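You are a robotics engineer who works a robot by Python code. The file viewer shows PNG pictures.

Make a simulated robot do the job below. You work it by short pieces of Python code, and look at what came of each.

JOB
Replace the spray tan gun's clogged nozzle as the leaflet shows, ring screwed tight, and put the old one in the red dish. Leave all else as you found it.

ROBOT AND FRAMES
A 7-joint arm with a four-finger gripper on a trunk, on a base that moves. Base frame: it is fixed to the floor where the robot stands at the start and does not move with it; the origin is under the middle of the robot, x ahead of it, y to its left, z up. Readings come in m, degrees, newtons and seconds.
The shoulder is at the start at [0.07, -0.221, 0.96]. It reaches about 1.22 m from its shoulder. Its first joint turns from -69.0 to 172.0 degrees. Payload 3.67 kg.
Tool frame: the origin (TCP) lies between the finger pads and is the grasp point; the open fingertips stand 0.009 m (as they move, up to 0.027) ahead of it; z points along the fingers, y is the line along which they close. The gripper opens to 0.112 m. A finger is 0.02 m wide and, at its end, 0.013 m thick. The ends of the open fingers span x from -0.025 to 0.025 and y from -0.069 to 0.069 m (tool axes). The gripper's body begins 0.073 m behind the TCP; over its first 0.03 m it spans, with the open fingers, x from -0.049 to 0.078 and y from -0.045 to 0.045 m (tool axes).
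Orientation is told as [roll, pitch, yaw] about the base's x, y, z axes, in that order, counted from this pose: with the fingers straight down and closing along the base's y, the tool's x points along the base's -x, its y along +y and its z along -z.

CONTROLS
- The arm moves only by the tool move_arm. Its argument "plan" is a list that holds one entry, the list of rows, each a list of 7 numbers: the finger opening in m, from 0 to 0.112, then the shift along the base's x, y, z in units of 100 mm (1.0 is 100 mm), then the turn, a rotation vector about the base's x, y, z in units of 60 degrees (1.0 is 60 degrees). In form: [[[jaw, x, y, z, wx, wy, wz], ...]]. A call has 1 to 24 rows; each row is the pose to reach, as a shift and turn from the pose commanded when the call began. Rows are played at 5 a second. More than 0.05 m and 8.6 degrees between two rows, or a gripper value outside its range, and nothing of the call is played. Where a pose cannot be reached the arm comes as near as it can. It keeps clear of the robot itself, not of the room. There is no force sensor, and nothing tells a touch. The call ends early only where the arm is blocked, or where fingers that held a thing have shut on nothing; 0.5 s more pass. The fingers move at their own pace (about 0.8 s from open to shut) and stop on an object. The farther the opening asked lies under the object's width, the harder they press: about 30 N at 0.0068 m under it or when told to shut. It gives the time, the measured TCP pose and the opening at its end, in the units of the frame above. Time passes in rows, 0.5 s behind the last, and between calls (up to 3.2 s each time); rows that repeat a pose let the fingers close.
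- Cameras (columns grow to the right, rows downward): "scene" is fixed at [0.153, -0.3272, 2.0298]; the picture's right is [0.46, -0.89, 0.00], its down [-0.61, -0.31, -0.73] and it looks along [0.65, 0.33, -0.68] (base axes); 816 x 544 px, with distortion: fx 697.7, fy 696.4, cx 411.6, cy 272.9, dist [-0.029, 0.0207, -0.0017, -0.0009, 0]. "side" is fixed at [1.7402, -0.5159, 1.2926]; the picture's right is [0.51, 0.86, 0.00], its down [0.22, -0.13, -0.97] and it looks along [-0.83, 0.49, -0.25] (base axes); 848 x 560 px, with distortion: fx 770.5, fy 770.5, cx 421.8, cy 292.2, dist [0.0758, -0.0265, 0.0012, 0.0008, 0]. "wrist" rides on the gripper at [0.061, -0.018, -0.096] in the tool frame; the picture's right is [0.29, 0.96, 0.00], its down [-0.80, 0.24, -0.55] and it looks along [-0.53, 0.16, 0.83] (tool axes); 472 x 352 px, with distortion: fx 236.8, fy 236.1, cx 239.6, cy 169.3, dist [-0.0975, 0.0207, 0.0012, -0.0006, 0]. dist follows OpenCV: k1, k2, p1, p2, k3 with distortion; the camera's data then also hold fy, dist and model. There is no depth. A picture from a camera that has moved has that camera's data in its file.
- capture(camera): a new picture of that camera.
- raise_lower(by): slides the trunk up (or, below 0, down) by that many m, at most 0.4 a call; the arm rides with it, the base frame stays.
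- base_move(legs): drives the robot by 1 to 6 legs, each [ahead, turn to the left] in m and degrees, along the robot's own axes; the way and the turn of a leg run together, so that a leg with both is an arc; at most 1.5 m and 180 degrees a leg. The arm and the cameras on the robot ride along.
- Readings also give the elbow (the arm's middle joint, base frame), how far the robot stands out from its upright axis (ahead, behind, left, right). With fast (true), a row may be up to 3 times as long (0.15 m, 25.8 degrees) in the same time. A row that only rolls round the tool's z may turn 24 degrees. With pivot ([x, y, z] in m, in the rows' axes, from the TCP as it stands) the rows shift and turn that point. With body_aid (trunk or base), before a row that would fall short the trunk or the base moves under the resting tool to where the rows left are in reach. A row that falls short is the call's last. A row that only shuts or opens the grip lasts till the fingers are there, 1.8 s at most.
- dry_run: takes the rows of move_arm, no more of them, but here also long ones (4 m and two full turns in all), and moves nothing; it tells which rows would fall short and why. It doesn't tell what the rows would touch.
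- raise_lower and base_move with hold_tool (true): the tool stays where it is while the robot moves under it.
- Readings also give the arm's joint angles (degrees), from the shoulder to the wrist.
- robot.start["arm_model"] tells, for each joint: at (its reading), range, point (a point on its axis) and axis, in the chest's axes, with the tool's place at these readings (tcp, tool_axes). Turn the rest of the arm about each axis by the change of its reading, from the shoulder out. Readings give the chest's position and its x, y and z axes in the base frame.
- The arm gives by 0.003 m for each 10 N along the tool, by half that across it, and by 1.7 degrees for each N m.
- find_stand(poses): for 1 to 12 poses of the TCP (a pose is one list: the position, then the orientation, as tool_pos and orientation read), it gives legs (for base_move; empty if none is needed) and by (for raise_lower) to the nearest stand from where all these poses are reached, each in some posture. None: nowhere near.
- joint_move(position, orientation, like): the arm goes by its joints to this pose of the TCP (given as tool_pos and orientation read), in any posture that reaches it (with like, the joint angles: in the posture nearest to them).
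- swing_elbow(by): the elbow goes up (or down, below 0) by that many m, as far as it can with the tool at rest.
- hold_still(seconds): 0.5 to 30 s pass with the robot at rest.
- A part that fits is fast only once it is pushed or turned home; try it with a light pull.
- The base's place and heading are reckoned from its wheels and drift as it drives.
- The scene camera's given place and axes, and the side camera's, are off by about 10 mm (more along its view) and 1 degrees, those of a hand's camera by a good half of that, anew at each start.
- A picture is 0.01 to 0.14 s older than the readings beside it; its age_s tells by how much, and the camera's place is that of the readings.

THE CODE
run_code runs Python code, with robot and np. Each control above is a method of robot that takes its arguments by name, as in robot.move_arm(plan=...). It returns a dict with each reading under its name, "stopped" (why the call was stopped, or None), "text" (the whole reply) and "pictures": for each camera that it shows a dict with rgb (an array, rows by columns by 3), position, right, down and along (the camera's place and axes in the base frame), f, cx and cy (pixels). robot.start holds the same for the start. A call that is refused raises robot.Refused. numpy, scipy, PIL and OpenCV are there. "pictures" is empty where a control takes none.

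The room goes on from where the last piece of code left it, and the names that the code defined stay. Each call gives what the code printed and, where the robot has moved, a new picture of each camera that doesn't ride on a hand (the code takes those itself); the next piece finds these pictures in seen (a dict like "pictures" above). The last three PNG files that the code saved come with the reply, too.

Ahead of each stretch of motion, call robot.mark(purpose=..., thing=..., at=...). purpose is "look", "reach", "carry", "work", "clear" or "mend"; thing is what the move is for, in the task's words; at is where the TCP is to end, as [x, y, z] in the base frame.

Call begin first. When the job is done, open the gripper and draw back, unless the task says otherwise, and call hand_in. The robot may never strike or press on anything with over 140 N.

Request:
begin()

```text
The code runs in /workdir/runs/start0.
t: 0.0
tool_pos: [0.5667, 0.2909, 1.2013]
orientation: [0.0, 0.0, 0.1]
opening: 0.1121
joint angles: [127.0, -3.0, 98.6, 72.3, 124.5, 105.4, -97.0]
elbow: [0.4819, -0.1595, 1.2759]
trunk travel left (down, up): [-0.408, 0.432]
robot x, y, heading: [-0.004, 0.0005, -0.3]
stands out: [0.615, 0.28, 0.37, 0.3]
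chest position: [-0.0006, 0.0004, 0.9582]
chest axes: [[1.0, 0.0, -0.0002], [0.0, 1.0, 0.0001], [0.0002, -0.0001, 1.0]]
at 0 s; pictures: scene, side
```

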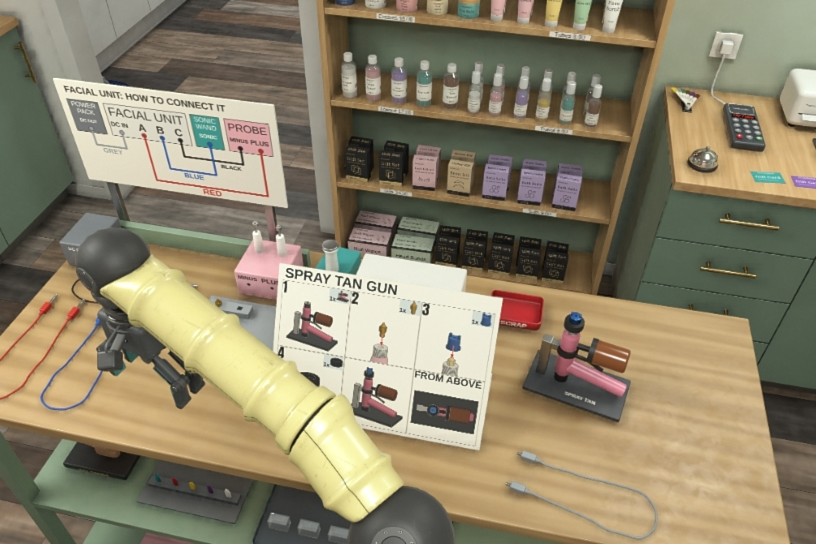

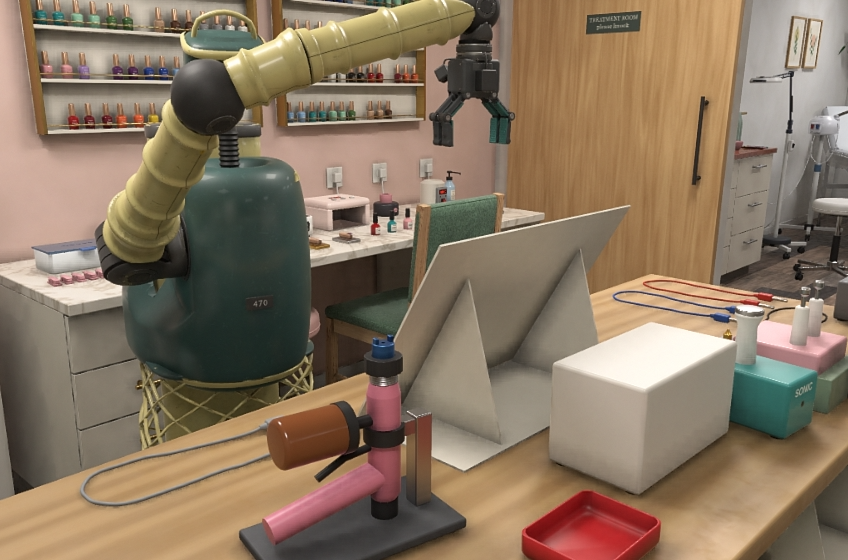

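```python
from PIL import Image
import cv2
print(robot.start.keys())
print(robot.start['arm_model'])
P={}
for c in ['scene','side','wrist']:
    r=robot.capture(camera=c); P[c]=r['pictures'][c]
    print({k:v for k,v in P[c].items() if k!='rgb'})
def crop(p,box,s,name):
    im=Image.fromarray(p['rgb']).crop(box); im=im.resize((int(im.width*s),int(im.height*s)),Image.LANCZOS); im.save(name)
crop(P['scene'],(260,250,520,460),5,'a.png')
crop(P['scene'],(480,280,660,430),6,'b.png')
crop(P['wrist'],(0,0,472,352),2.5,'c.png')
```

```text
dict_keys(['stopped', 'text', 't', 'tool_pos', 'orientation', 'opening', 'joint angles', 'elbow', 'trunk travel left (down, up)', 'robot x, y, heading', 'stands out', 'chest position', 'chest axes', 'pictures', 'arm_model'])
{'at': [127.03, -2.96, 98.58, 72.35, 124.5, 105.44, -96.95], 'range': [[-66.0, 170.0], [-23.0, 147.0], [-147.0, 147.0], [2.0, 144.0], [-164.0, 164.0], [-115.0, 115.0], [-172.0, 172.0]], 'point': [[0.0698, -0.1361, 0.0001], [0.0698, -0.2214, 0.0001], [0.1942, -0.2134, 0.094], [0.4795, -0.1585, 0.3162], [0.5268, -0.0207, 0.3771], [0.5651, 0.2916, 0.4641], [0.5651, 0.2916, 0.4091]], 'axis': [[0.0, -1.0, 0.0001], [0.6024, -0.0001, -0.7982], [0.7971, 0.0517, 0.6016], [-0.5896, -0.1489, 0.7939], [0.1173, 0.9567, 0.2665], [-0.9925, 0.1219, -0.0007], [0.0008, 0.0002, -1.0]], 'slides': [False, False, False, False, False, False, False], 'tcp': [0.5652, 0.2916, 0.2426], 'tool_axes': [[-1.0, 0.0008, -0.0008], [0.0008, 1.0, 0.0002], [0.0008, 0.0002, -1.0]]}
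{'position': array([ 0.153 , -0.3272,  2.0298]), 'right': array([ 0.4565, -0.8897,  0.    ]), 'down': array([-0.6068, -0.3113, -0.7314]), 'along': array([ 0.6507,  0.3338, -0.682 ]), 'f': 697.7, 'cx': 411.6, 'cy': 272.9, 'fy': 696.4, 'dist': array([-0.029 ,  0.0207, -0.0017, -0.0009,  0.    ]), 'model': 'radial', 'age_s': 0.031}
{'position': array([ 1.7402, -0.5159,  1.2926]), 'right': array([0.5115, 0.8593, 0.    ]), 'down': array([ 0.2175, -0.1295, -0.9674]), 'along': array([-0.8313,  0.4948, -0.2531]), 'f': 770.5, 'cx': 421.8, 'cy': 292.2, 'fy': 770.5, 'dist': array([ 0.0758, -0.0265,  0.0012,  0.0008,  0.    ]), 'model': 'radial', 'age_s': 0.047}
{'position': array([0.505 , 0.2724, 1.2991]), 'right': array([-2.871e-01,  9.579e-01, -8.000e-04]), 'down': array([0.7966, 0.2393, 0.5551]), 'along': array([ 0.5319,  0.1588, -0.8317]), 'f': 236.8, 'cx': 239.6, 'cy': 169.3, 'fy': 236.1, 'dist': array([-0.0975,  0.0207,  0.0012, -0.0006,  0.    ]), 'model': 'radial', 'age_s': 0.034}
at 0 s; pictures: a.png, b.png, c.png
```

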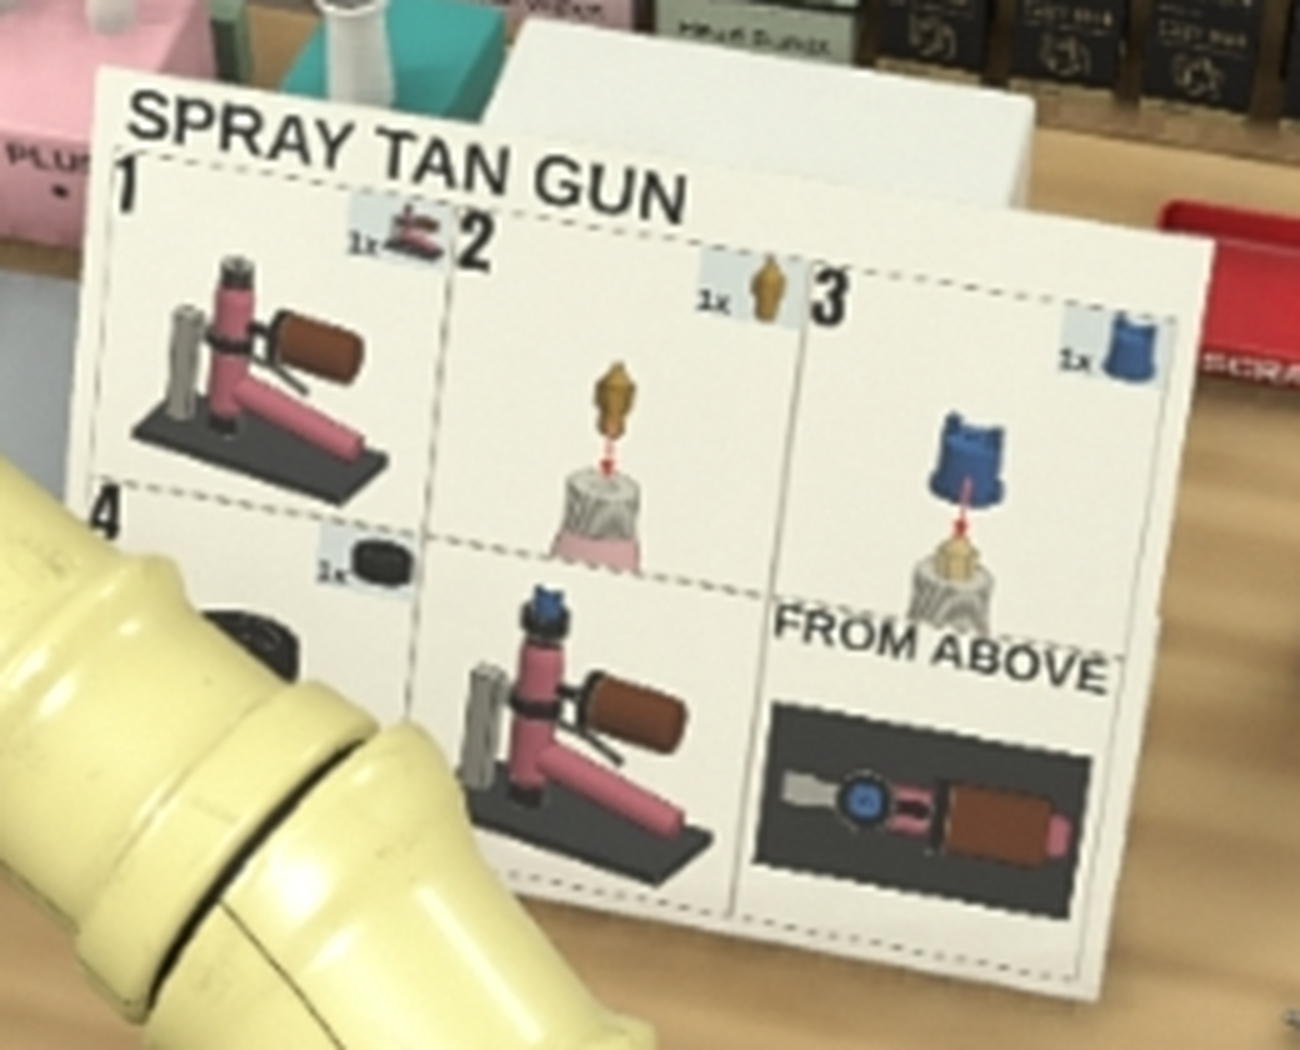

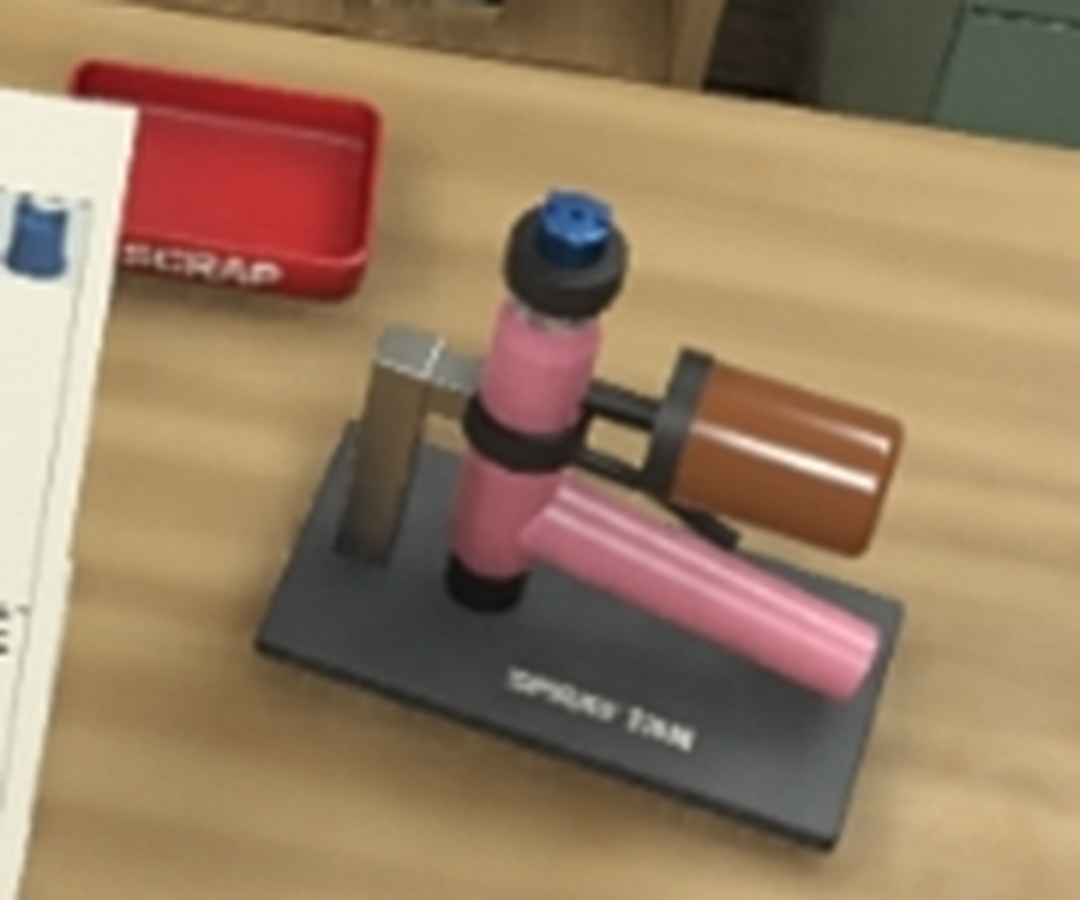

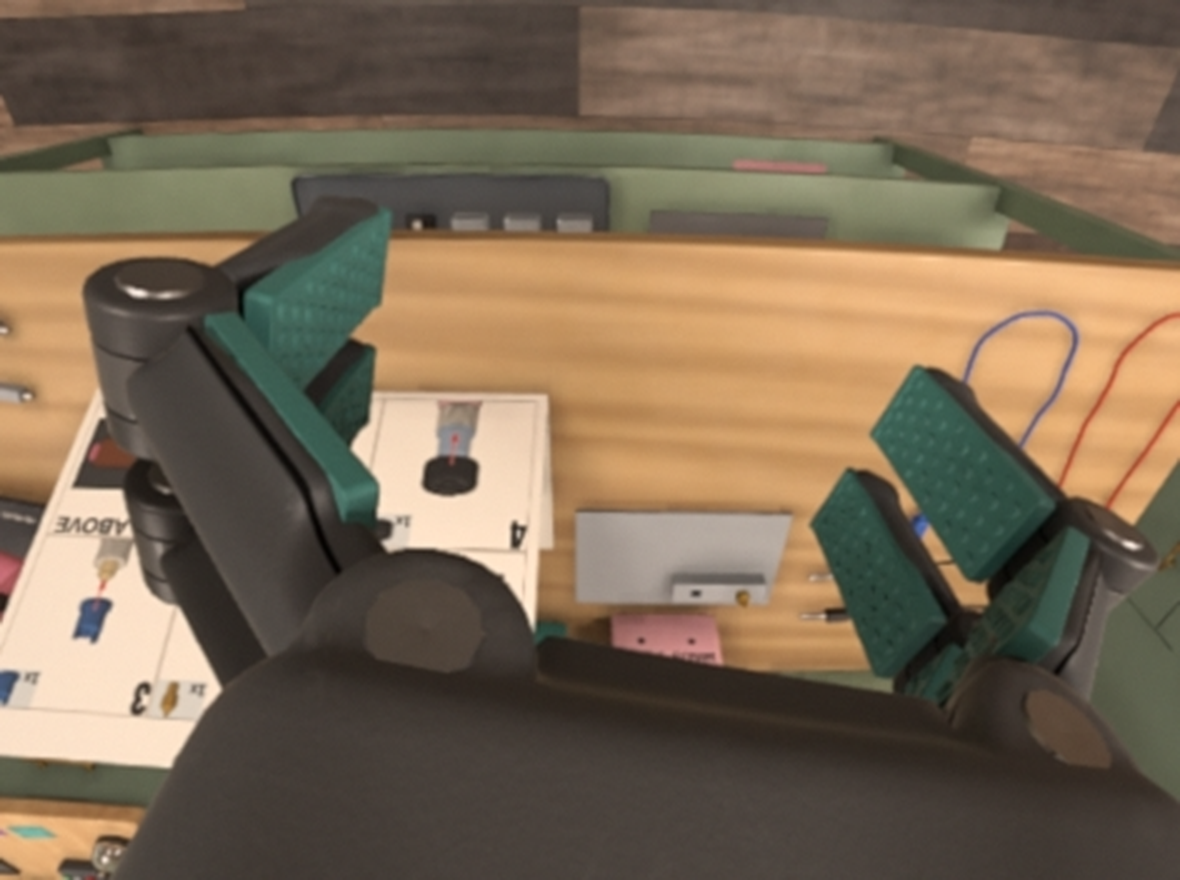

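```python
crop(P['side'],(330,320,450,440),9,'a.png')
crop(P['wrist'],(215,190,335,260),10,'b.png')
crop(P['scene'],(170,270,300,370),9,'c.png')
```

```text
at 0 s; pictures: a.png, b.png, c.png
```

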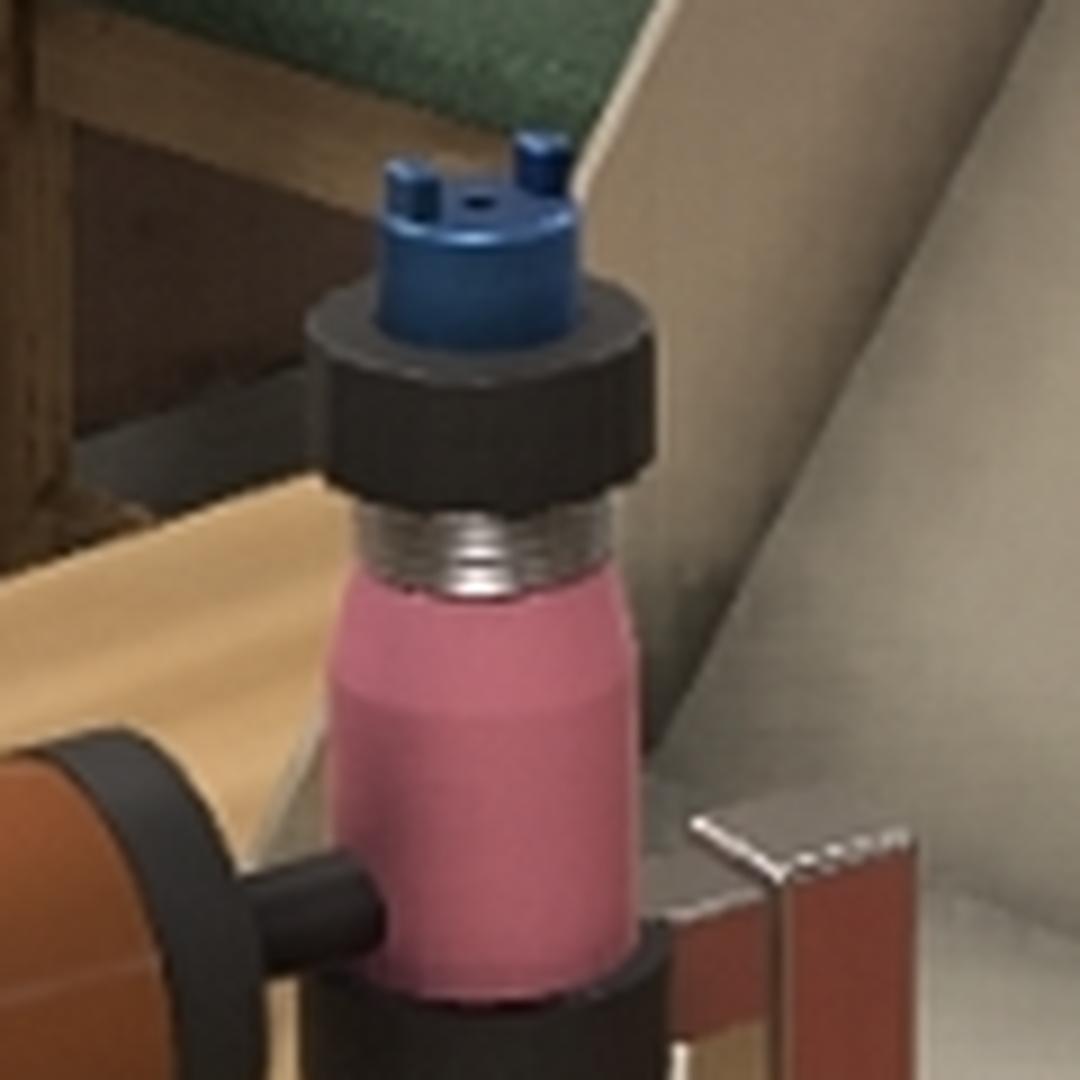

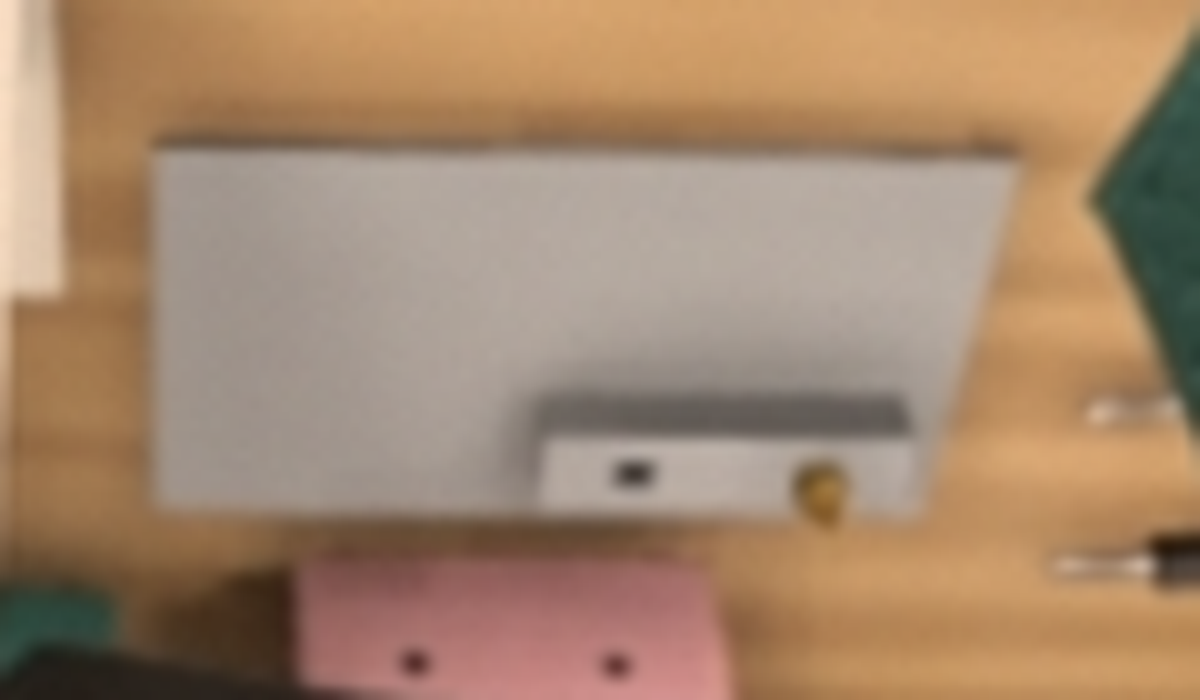

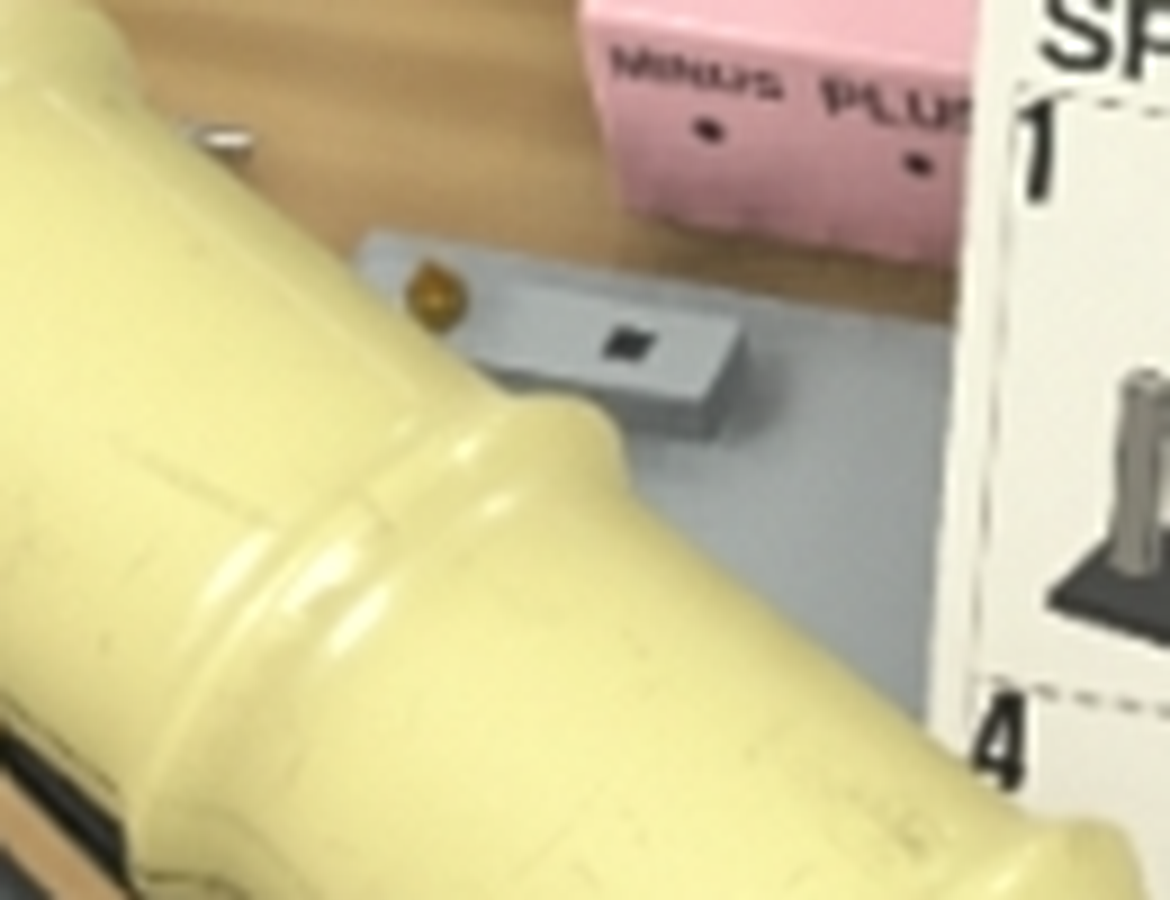

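```python
def K(p): return np.array([[p['f'],0,p['cx']],[0,p['fy'],p['cy']],[0,0,1.]])
def Rm(p): return np.array([p['right'],p['down'],p['along']],float)
def ray(p,uv):
    n=cv2.undistortPointsIter(np.array([[uv]],float),K(p),np.array(p['dist'],float),None,None,(3,100,1e-9))[0,0]
    d=Rm(p).T@np.array([n[0],n[1],1.]); return np.array(p['position'],float),d/np.linalg.norm(d)
def proj(p,X):
    X=np.atleast_2d(np.array(X,float)); c=(X-p['position'])@Rm(p).T
    return cv2.projectPoints(c,np.zeros(3),np.zeros(3),K(p),np.array(p['dist'],float))[0][:,0].squeeze()
def tri(*obs):
    A=np.zeros((3,3));b=np.zeros(3);rs=[ray(p,uv) for p,uv in obs]
    for o,d in rs:
        M=np.eye(3)-np.outer(d,d);A+=M;b+=M@o
    X=np.linalg.solve(A,b)
    return X,[float(np.linalg.norm(np.cross(X-o,d))) for o,d in rs]
def onz(p,uv,z):
    o,d=ray(p,uv); return o+d*(z-o[2])/d[2]
def uc(box,s,xy): return (box[0]+xy[0]/s-0.5, box[1]+xy[1]/s-0.5)
np.set_printoptions(precision=4,suppress=True)
print('cap',tri((P['scene'],uc((480,280),6,(577,213))),(P['side'],uc((330,320),9,(480,202)))))
print('nozzle',tri((P['scene'],uc((170,270),9,(436,295))),(P['wrist'],uc((215,190),10,(822,490)))))
print('nozzle',tri((P['scene'],uc((170,270),9,(436,295))),(P['side'],(728,337))))
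print('hole',tri((P['scene'],uc((170,270),9,(628,343))),(P['wrist'],uc((215,190),10,(633,473)))))
print('minus',tri((P['scene'],uc((170,270),9,(708,130))),(P['wrist'],uc((215,190),10,(616,665)))))
crop(P['side'],(690,280,800,380),9,'a.png')
crop(P['side'],(220,380,680,560),3,'b.png')
crop(P['side'],(400,0,550,160),7,'c.png')
```

```text
cap (array([ 1.1164, -0.1874,  1.0594]), [0.0007284348138872022, 0.0007284348138873157])
nozzle (array([0.9429, 0.5689, 0.8894]), [0.009803783723803675, 0.00980378372380373])
nozzle (array([0.9369, 0.5656, 0.8963]), [0.008808830295435907, 0.008808830295435737])
hole (array([0.9507, 0.5161, 0.8897]), [0.009201216767425734, 0.009201216767425427])
minus (array([1.017 , 0.5379, 0.8986]), [0.009250017830449745, 0.009250017830449701])
at 0 s; pictures: a.png, b.png, c.png
```

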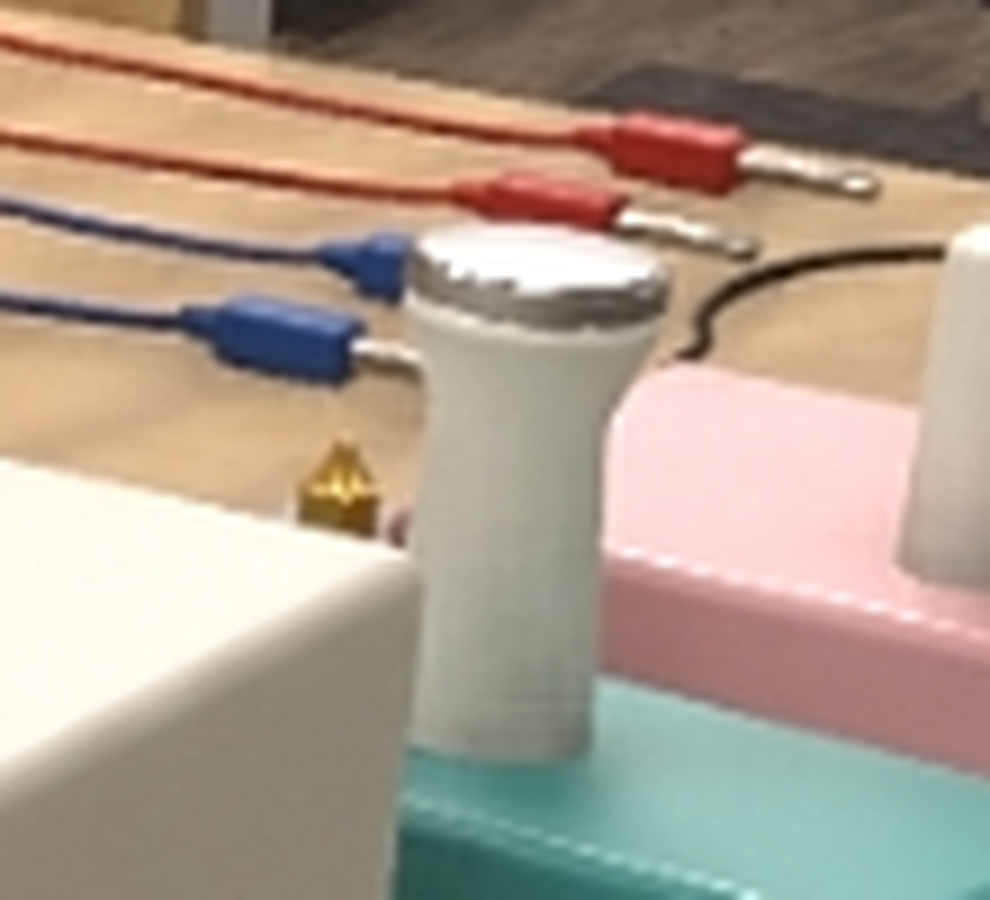

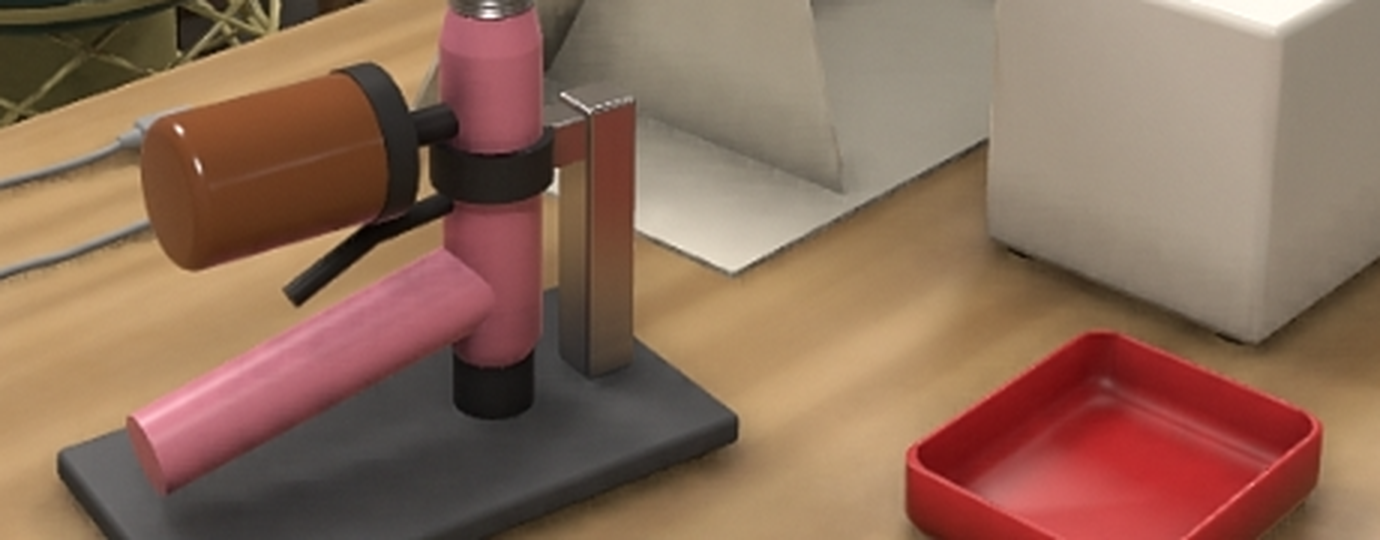

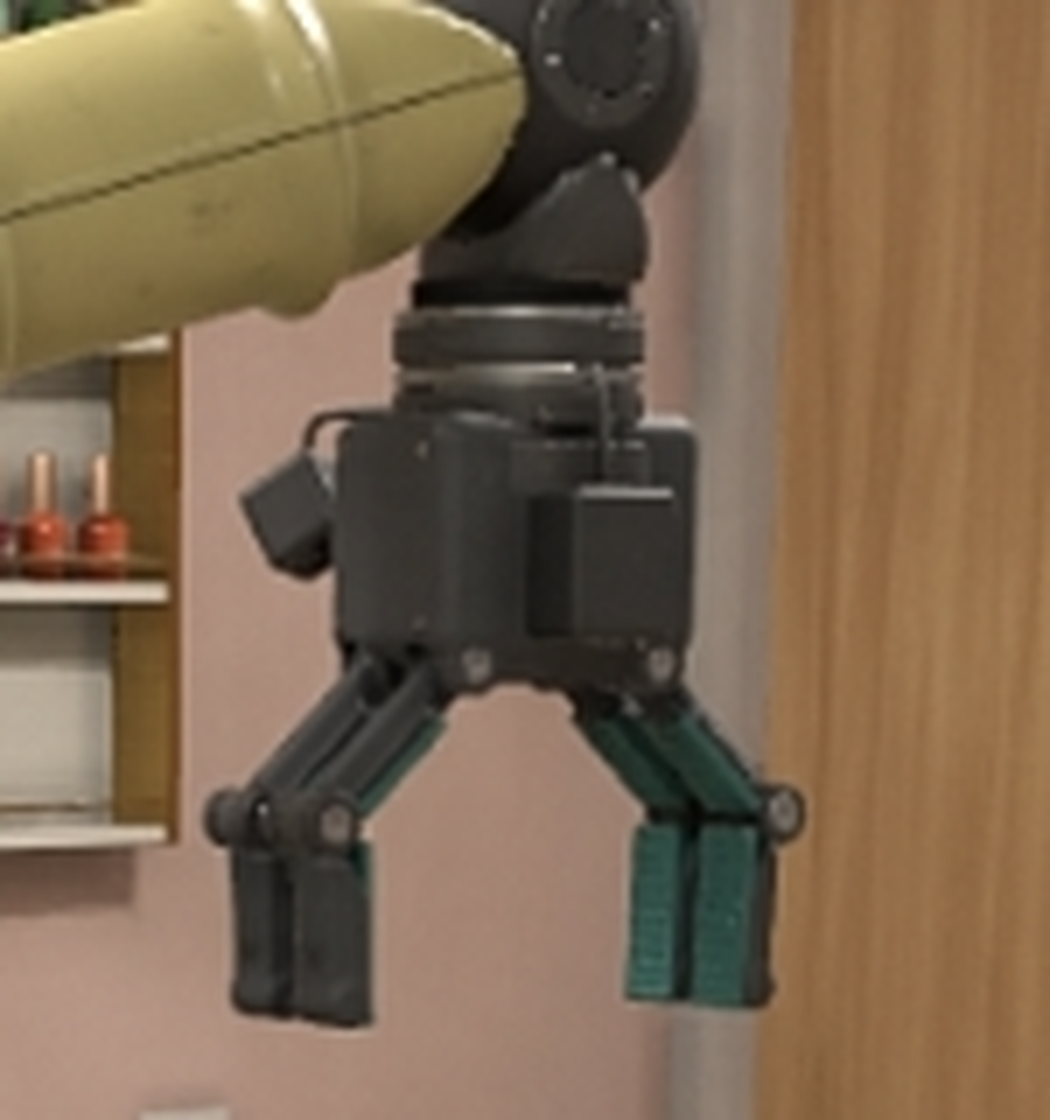

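```python
S,D,W=P['scene'],P['side'],P['wrist']
sb=lambda xy:uc((480,280),6,xy); db=lambda xy:uc((220,380),3,xy); dg=lambda xy:uc((330,320),9,xy)
print('plate corner near right',tri((S,sb((835,842))),(D,db((62,452)))))
print('plate corner far left',tri((S,sb((350,425))),(D,db((736,417)))))
print('post top',tri((S,sb((410,350))),(D,db((597,97)))))
print('dish corner',tri((S,sb((362,262))),(D,db((910,452)))))
print('dish corner',tri((S,sb((80,63))),(D,db((1318,420)))))
print('leaflet top R',tri((S,(502.5,297.5)),(D,(441,245))))
print('leaflet top L',tri((S,(279.5,263)),(D,(629,206))))
print('white box',tri((S,(466,269)),(D,(645,390))))
print('sonic',tri((S,(330,246)),(D,(750,309))))
print('grey cable',tri((S,(657,522)),(D,(81,490))))
zt=0.86
for n,uv in [('edge',(0,421)),('edge',(250,477)),('edge',(540,541)),('far',(748,319)),('right',(788,540)),('leaf bot R',(479,449))]:
    print(n,onz(S,uv,zt))
for n,uv in [('edge',(100,93)),('edge',(300,95)),('leaf bot L',(218,158)),('leaf foot',(221,219)),('mat',uc((215,190),10,(155,150))),('mat',uc((215,190),10,(1020,158))),('mat',uc((215,190),10,(925,515))),('mat',uc((215,190),10,(155,510)))]:
    print(n,onz(W,uv,zt))
print('tcp in side',proj(D,robot.start['tool_pos']),'scene',proj(S,robot.start['tool_pos']))
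crop(S,(60,300,240,440),6,'a.png')
crop(S,(405,380,490,440),14,'b.png')
crop(W,(140,150,220,230),10,'c.png')
```

```text
plate corner near right (array([ 1.0631, -0.3224,  0.8726]), [0.0016075815467111738, 0.0016075815467112425])
plate corner far left (array([ 1.1607, -0.1195,  0.8735]), [0.0009531290606003579, 0.0009531290606003219])
post top (array([ 1.1117, -0.1448,  0.9762]), [0.000964552051561378, 0.0009645520515611502])
dish corner (array([ 1.2259, -0.0983,  0.8883]), [0.00016228905060473365, 0.00016228905060475753])
dish corner (array([1.2745, 0.033 , 0.8874]), [0.003105699277311593, 0.0031056992773115842])
leaflet top R (array([ 1.0288, -0.0657,  1.1278]), [0.0020693724663145936, 0.0020693724663146747])
leaflet top L (array([0.912 , 0.3428, 1.1303]), [0.007927119892781647, 0.007927119892781817])
white box (array([1.2068, 0.0774, 0.99  ]), [0.003977789439578445, 0.003977789439578888])
sonic (array([1.1116, 0.3663, 1.0142]), [0.005095287584401915, 0.005095287584401795])
grey cable (array([ 0.8831, -0.4416,  0.8664]), [0.0015083432348143592, 0.0015083432348142922])
edge [0.4999 0.7817 0.86  ]
edge [0.6298 0.258  0.86  ]
edge [ 0.7588 -0.2688  0.86  ]
far [ 1.4839 -0.518   0.86  ]
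right [ 0.957  -0.6576  0.86  ]
leaf bot R [ 0.8824 -0.1     0.86  ]
edge [0.6942 0.0518 0.86  ]
edge [0.5929 0.4163 0.86  ]
leaf bot L [0.771 0.303 0.86 ]
leaf foot [0.9494 0.3547 0.86  ]
mat [0.8935 0.3637 0.86  ]
mat [0.8347 0.5729 0.86  ]
mat [0.9666 0.6113 0.86  ]
mat [1.0254 0.3999 0.86  ]
tcp in side [473.252  142.2284] scene [170.2978 381.0954]
at 0 s; pictures: a.png, b.png, c.png
```

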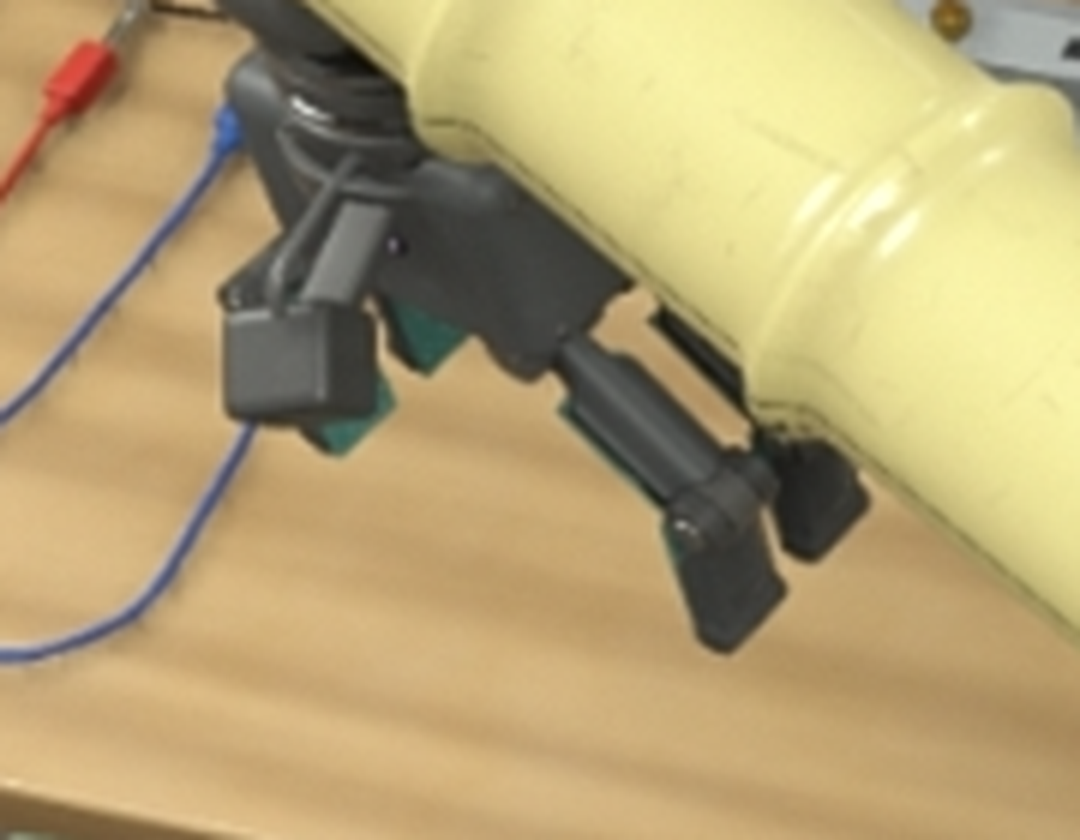

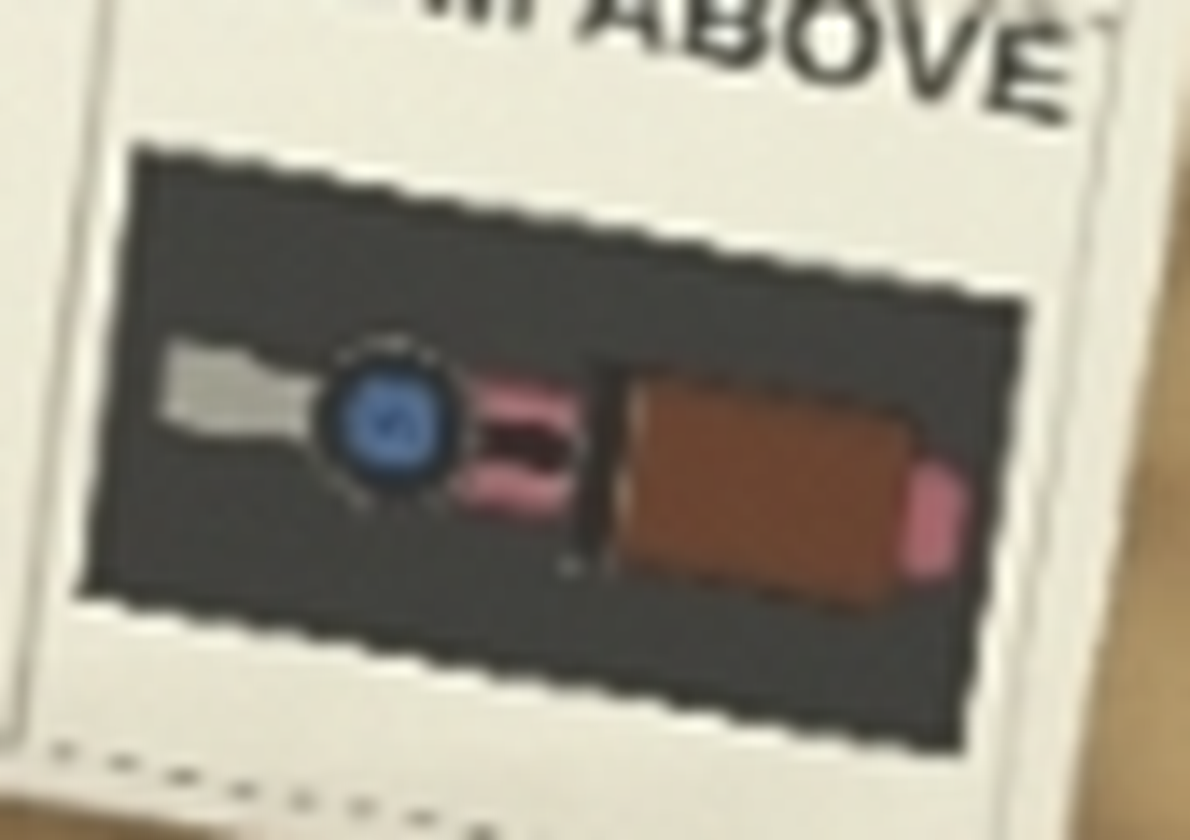

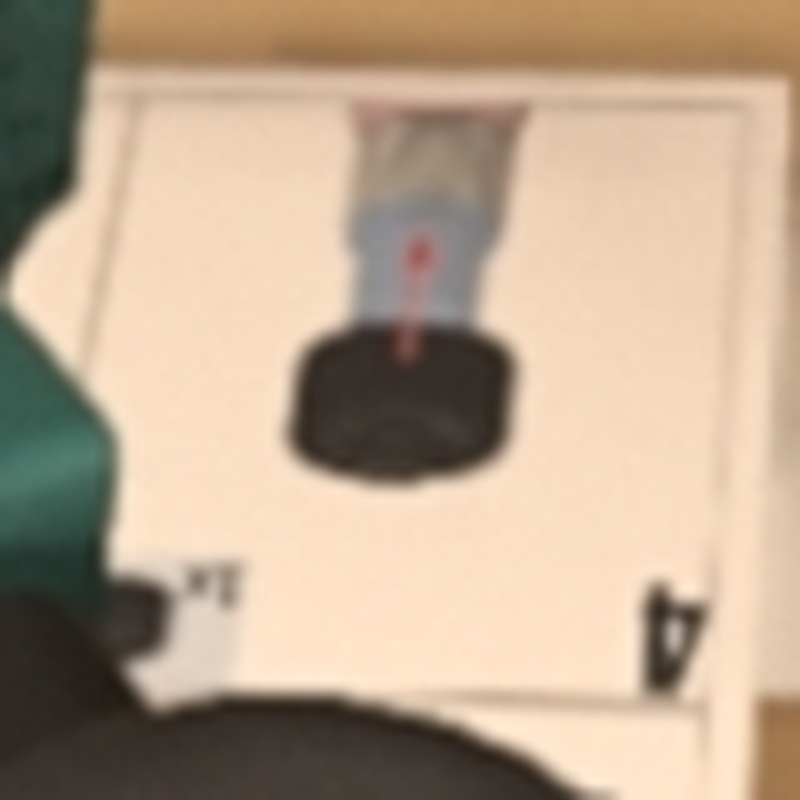

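```python
LOG=[]
def snap(tag,cams=('wrist','side','scene')):
    e={'tag':tag}
    for c in cams:
        r=robot.capture(camera=c); e[c]=r['pictures'][c]
    e['r']={k:v for k,v in r.items() if k!='pictures'}
    try: e['cmd']=(CP.copy(),CY,CJ)
    except NameError: pass
    LOG.append(e); return e
snap('start')
robot.mark(purpose='reach',thing="spray tan gun's ring",at=[0.745,0.50,1.2])
r=robot.base_move(legs=[[0.29,18]]); print(r['text'])
if not r['stopped']:
    r=robot.raise_lower(by=0.24,hold_tool=True); print(r['text'])
e=snap('stand'); print(e['r'])
crop(e['wrist'],(0,0,472,352),2.5,'c.png')
```

```text
t: 2.6
tool_pos: [0.7314, 0.504, 1.2028]
orientation: [0.1, 0.0, 18.6]
opening: 0.1121
joint angles: [127.0, -2.9, 98.6, 72.4, 124.5, 105.4, -96.9]
elbow: [0.7939, 0.0497, 1.2759]
trunk travel left (down, up): [-0.408, 0.432]
robot x, y, heading: [0.2843, 0.0524, 18.7]
stands out: [0.614, 0.28, 0.37, 0.3]
chest position: [0.2875, 0.0479, 0.9597]
chest axes: [[0.9478, 0.3189, -0.0003], [-0.3189, 0.9478, 0.0], [0.0003, 0.0001, 1.0]]
t: 6.7
tool_pos: [0.7304, 0.5032, 1.2011]
orientation: [0.1, 0.0, 18.6]
opening: 0.1121
joint angles: [114.8, 0.5, 89.4, 92.2, 114.8, 88.7, -88.7]
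elbow: [0.8625, 0.0416, 1.4205]
trunk travel left (down, up): [-0.648, 0.192]
robot x, y, heading: [0.2841, 0.0523, 18.7]
stands out: [0.645, 0.28, 0.37, 0.3]
chest position: [0.2888, 0.0476, 1.1998]
chest axes: [[0.9478, 0.3189, -0.0002], [-0.3189, 0.9478, 0.0], [0.0002, 0.0, 1.0]]
{'stopped': None, 'text': 'taken', 'taken': ''}
at 7 s; pictures: scene, side, c.png
```

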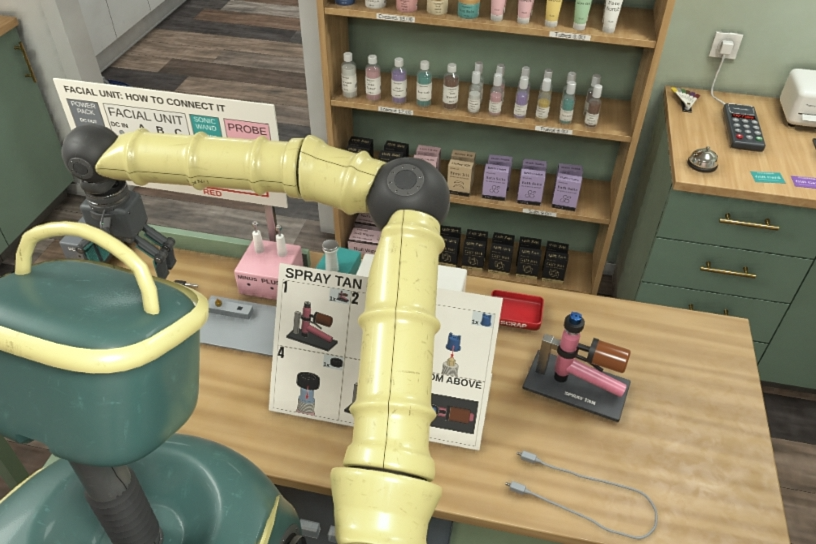

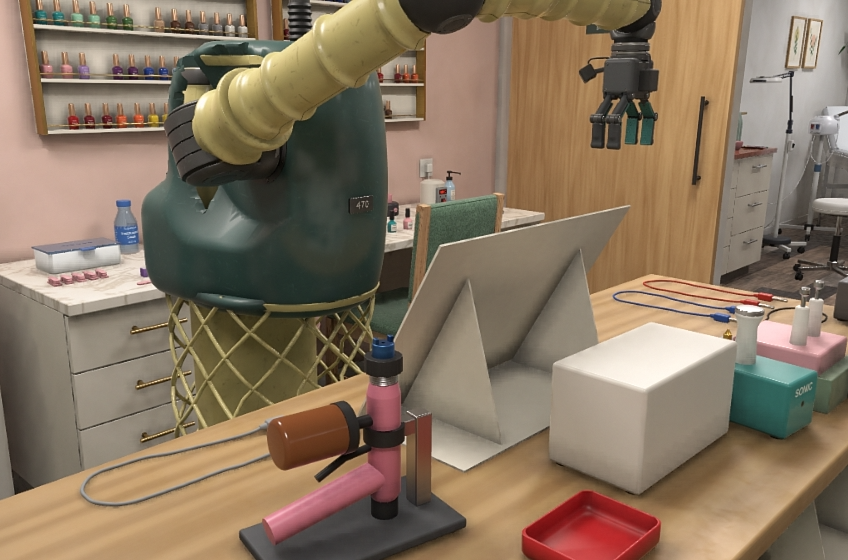

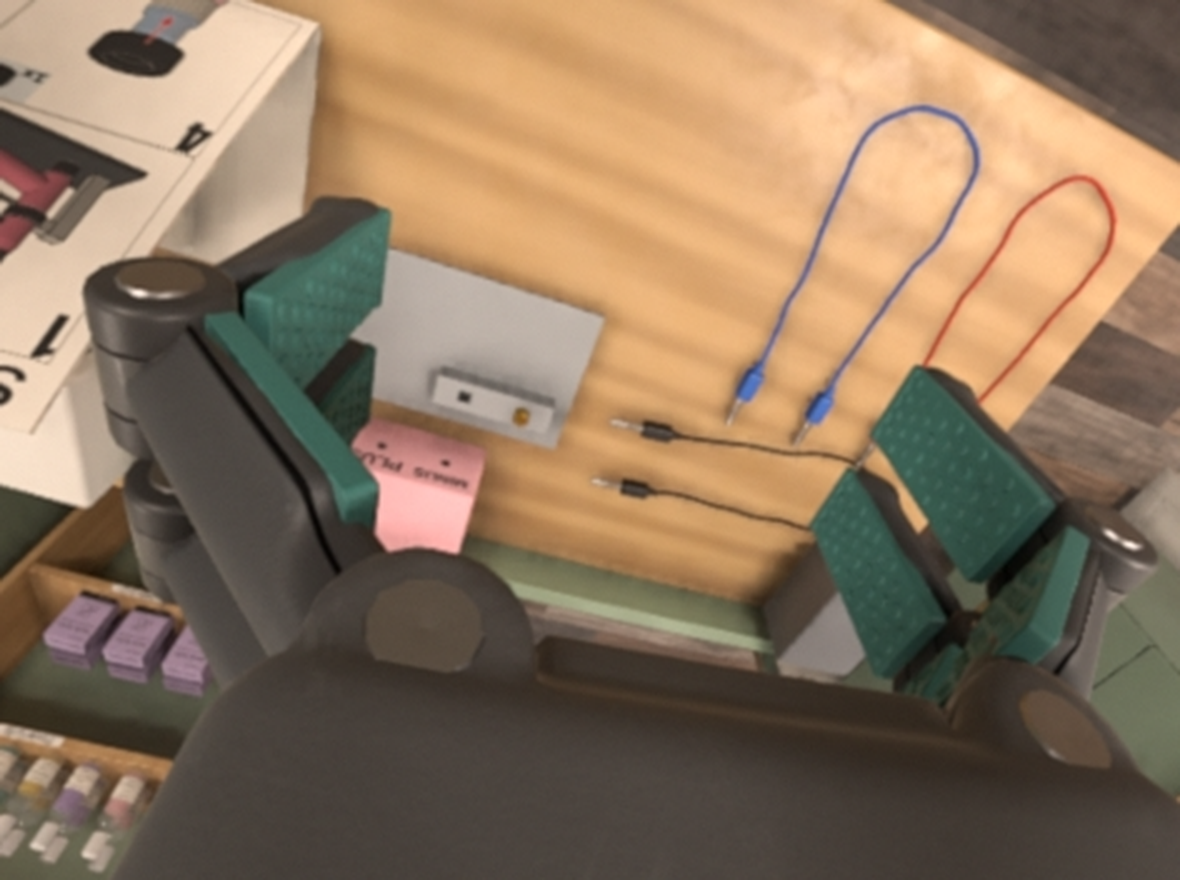

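```python
from scipy.spatial.transform import Rotation as Rot
from scipy.optimize import least_squares
R0=np.diag([-1.,1,-1])
def Rtool(yaw,roll=0,pitch=0): return Rot.from_euler('xyz',[roll,pitch,yaw],degrees=True).as_matrix()@R0
LOG[0]['r']=robot.start; LOG[1]['r']=r
w=e['wrist']; Rt=Rtool(18.6,0.1,0)
cam_t0=Rt.T@(w['position']-np.array(r['tool_pos'])); cam_R0=Rm(w)@Rt
print(cam_t0,cam_R0)
Rt_=Rtool(0.1); print(Rt_.T@(W['position']-np.array(robot.start['tool_pos'])),Rm(W)@Rt_)
def wtool(t=cam_t0,R=cam_R0):
    q=dict(w); q['position']=np.array(t); q['right'],q['down'],q['along']=R; return q
pts=np.array([[x,y,0.009] for y in (0.056,-0.056) for x in (0.025,0.005,-0.005,-0.025)])
print((proj(wtool(),pts)+0.5)*2.5)
crop(w,(310,135,440,285),7,'a.png');crop(w,(80,70,180,220),7,'b.png')
G=np.array([1.1164,-0.1874,1.0594])
def onplane(p,uv,G):
    o,d=ray(p,uv); n=np.array([G[0]-o[0],G[1]-o[1],0]); n/=np.linalg.norm(n)
    X=o+d*((np.array([G[0],G[1],0])-o)@n)/(d@n); return np.array([(X[:2]-G[:2])@[n[1],-n[0]],X[2]])
for n,xy in [('cap L',(381,208)),('cap R',(579,208)),('ring TL',(307,328)),('ring TR',(657,325)),('ring BL',(310,452)),('ring BR',(658,450)),('thr L',(358,520)),('thr R',(612,520)),('thr bot',(360,552)),('horn1',(412,168)),('horn2',(542,140))]:
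    print(n,onplane(D,dg(xy),G))
crop(e['scene'],(270,345,350,425),12,'c.png')
```

```text
[ 0.0604 -0.018  -0.0984] [[ 0.2878  0.9577  0.0022]
 [-0.797   0.2408 -0.5539]
 [-0.531   0.1576  0.8326]]
[ 0.0617 -0.0184 -0.0978] [[ 0.2854  0.9584  0.0008]
 [-0.797   0.2379 -0.5551]
 [-0.5322  0.1579  0.8317]]
[[893.3879 359.9409]
 [846.2608 435.4744]
 [824.8807 469.1835]
 [786.0919 529.4736]
 [340.8125 198.8251]
 [333.582  299.4742]
 [330.8628 343.7531]
 [326.7617 421.8915]]
cap L [-0.0112  1.0586]
cap R [0.0099 1.0582]
ring TL [-0.0193  1.0452]
ring TR [0.0181 1.0449]
ring BL [-0.0192  1.0312]
ring BR [0.0182 1.0306]
thr L [-0.0142  1.0233]
thr R [0.0132 1.0227]
thr bot [-0.0141  1.0196]
horn1 [-0.0078  1.063 ]
horn2 [0.006  1.0659]
at 7 s; pictures: a.png, b.png, c.png
```

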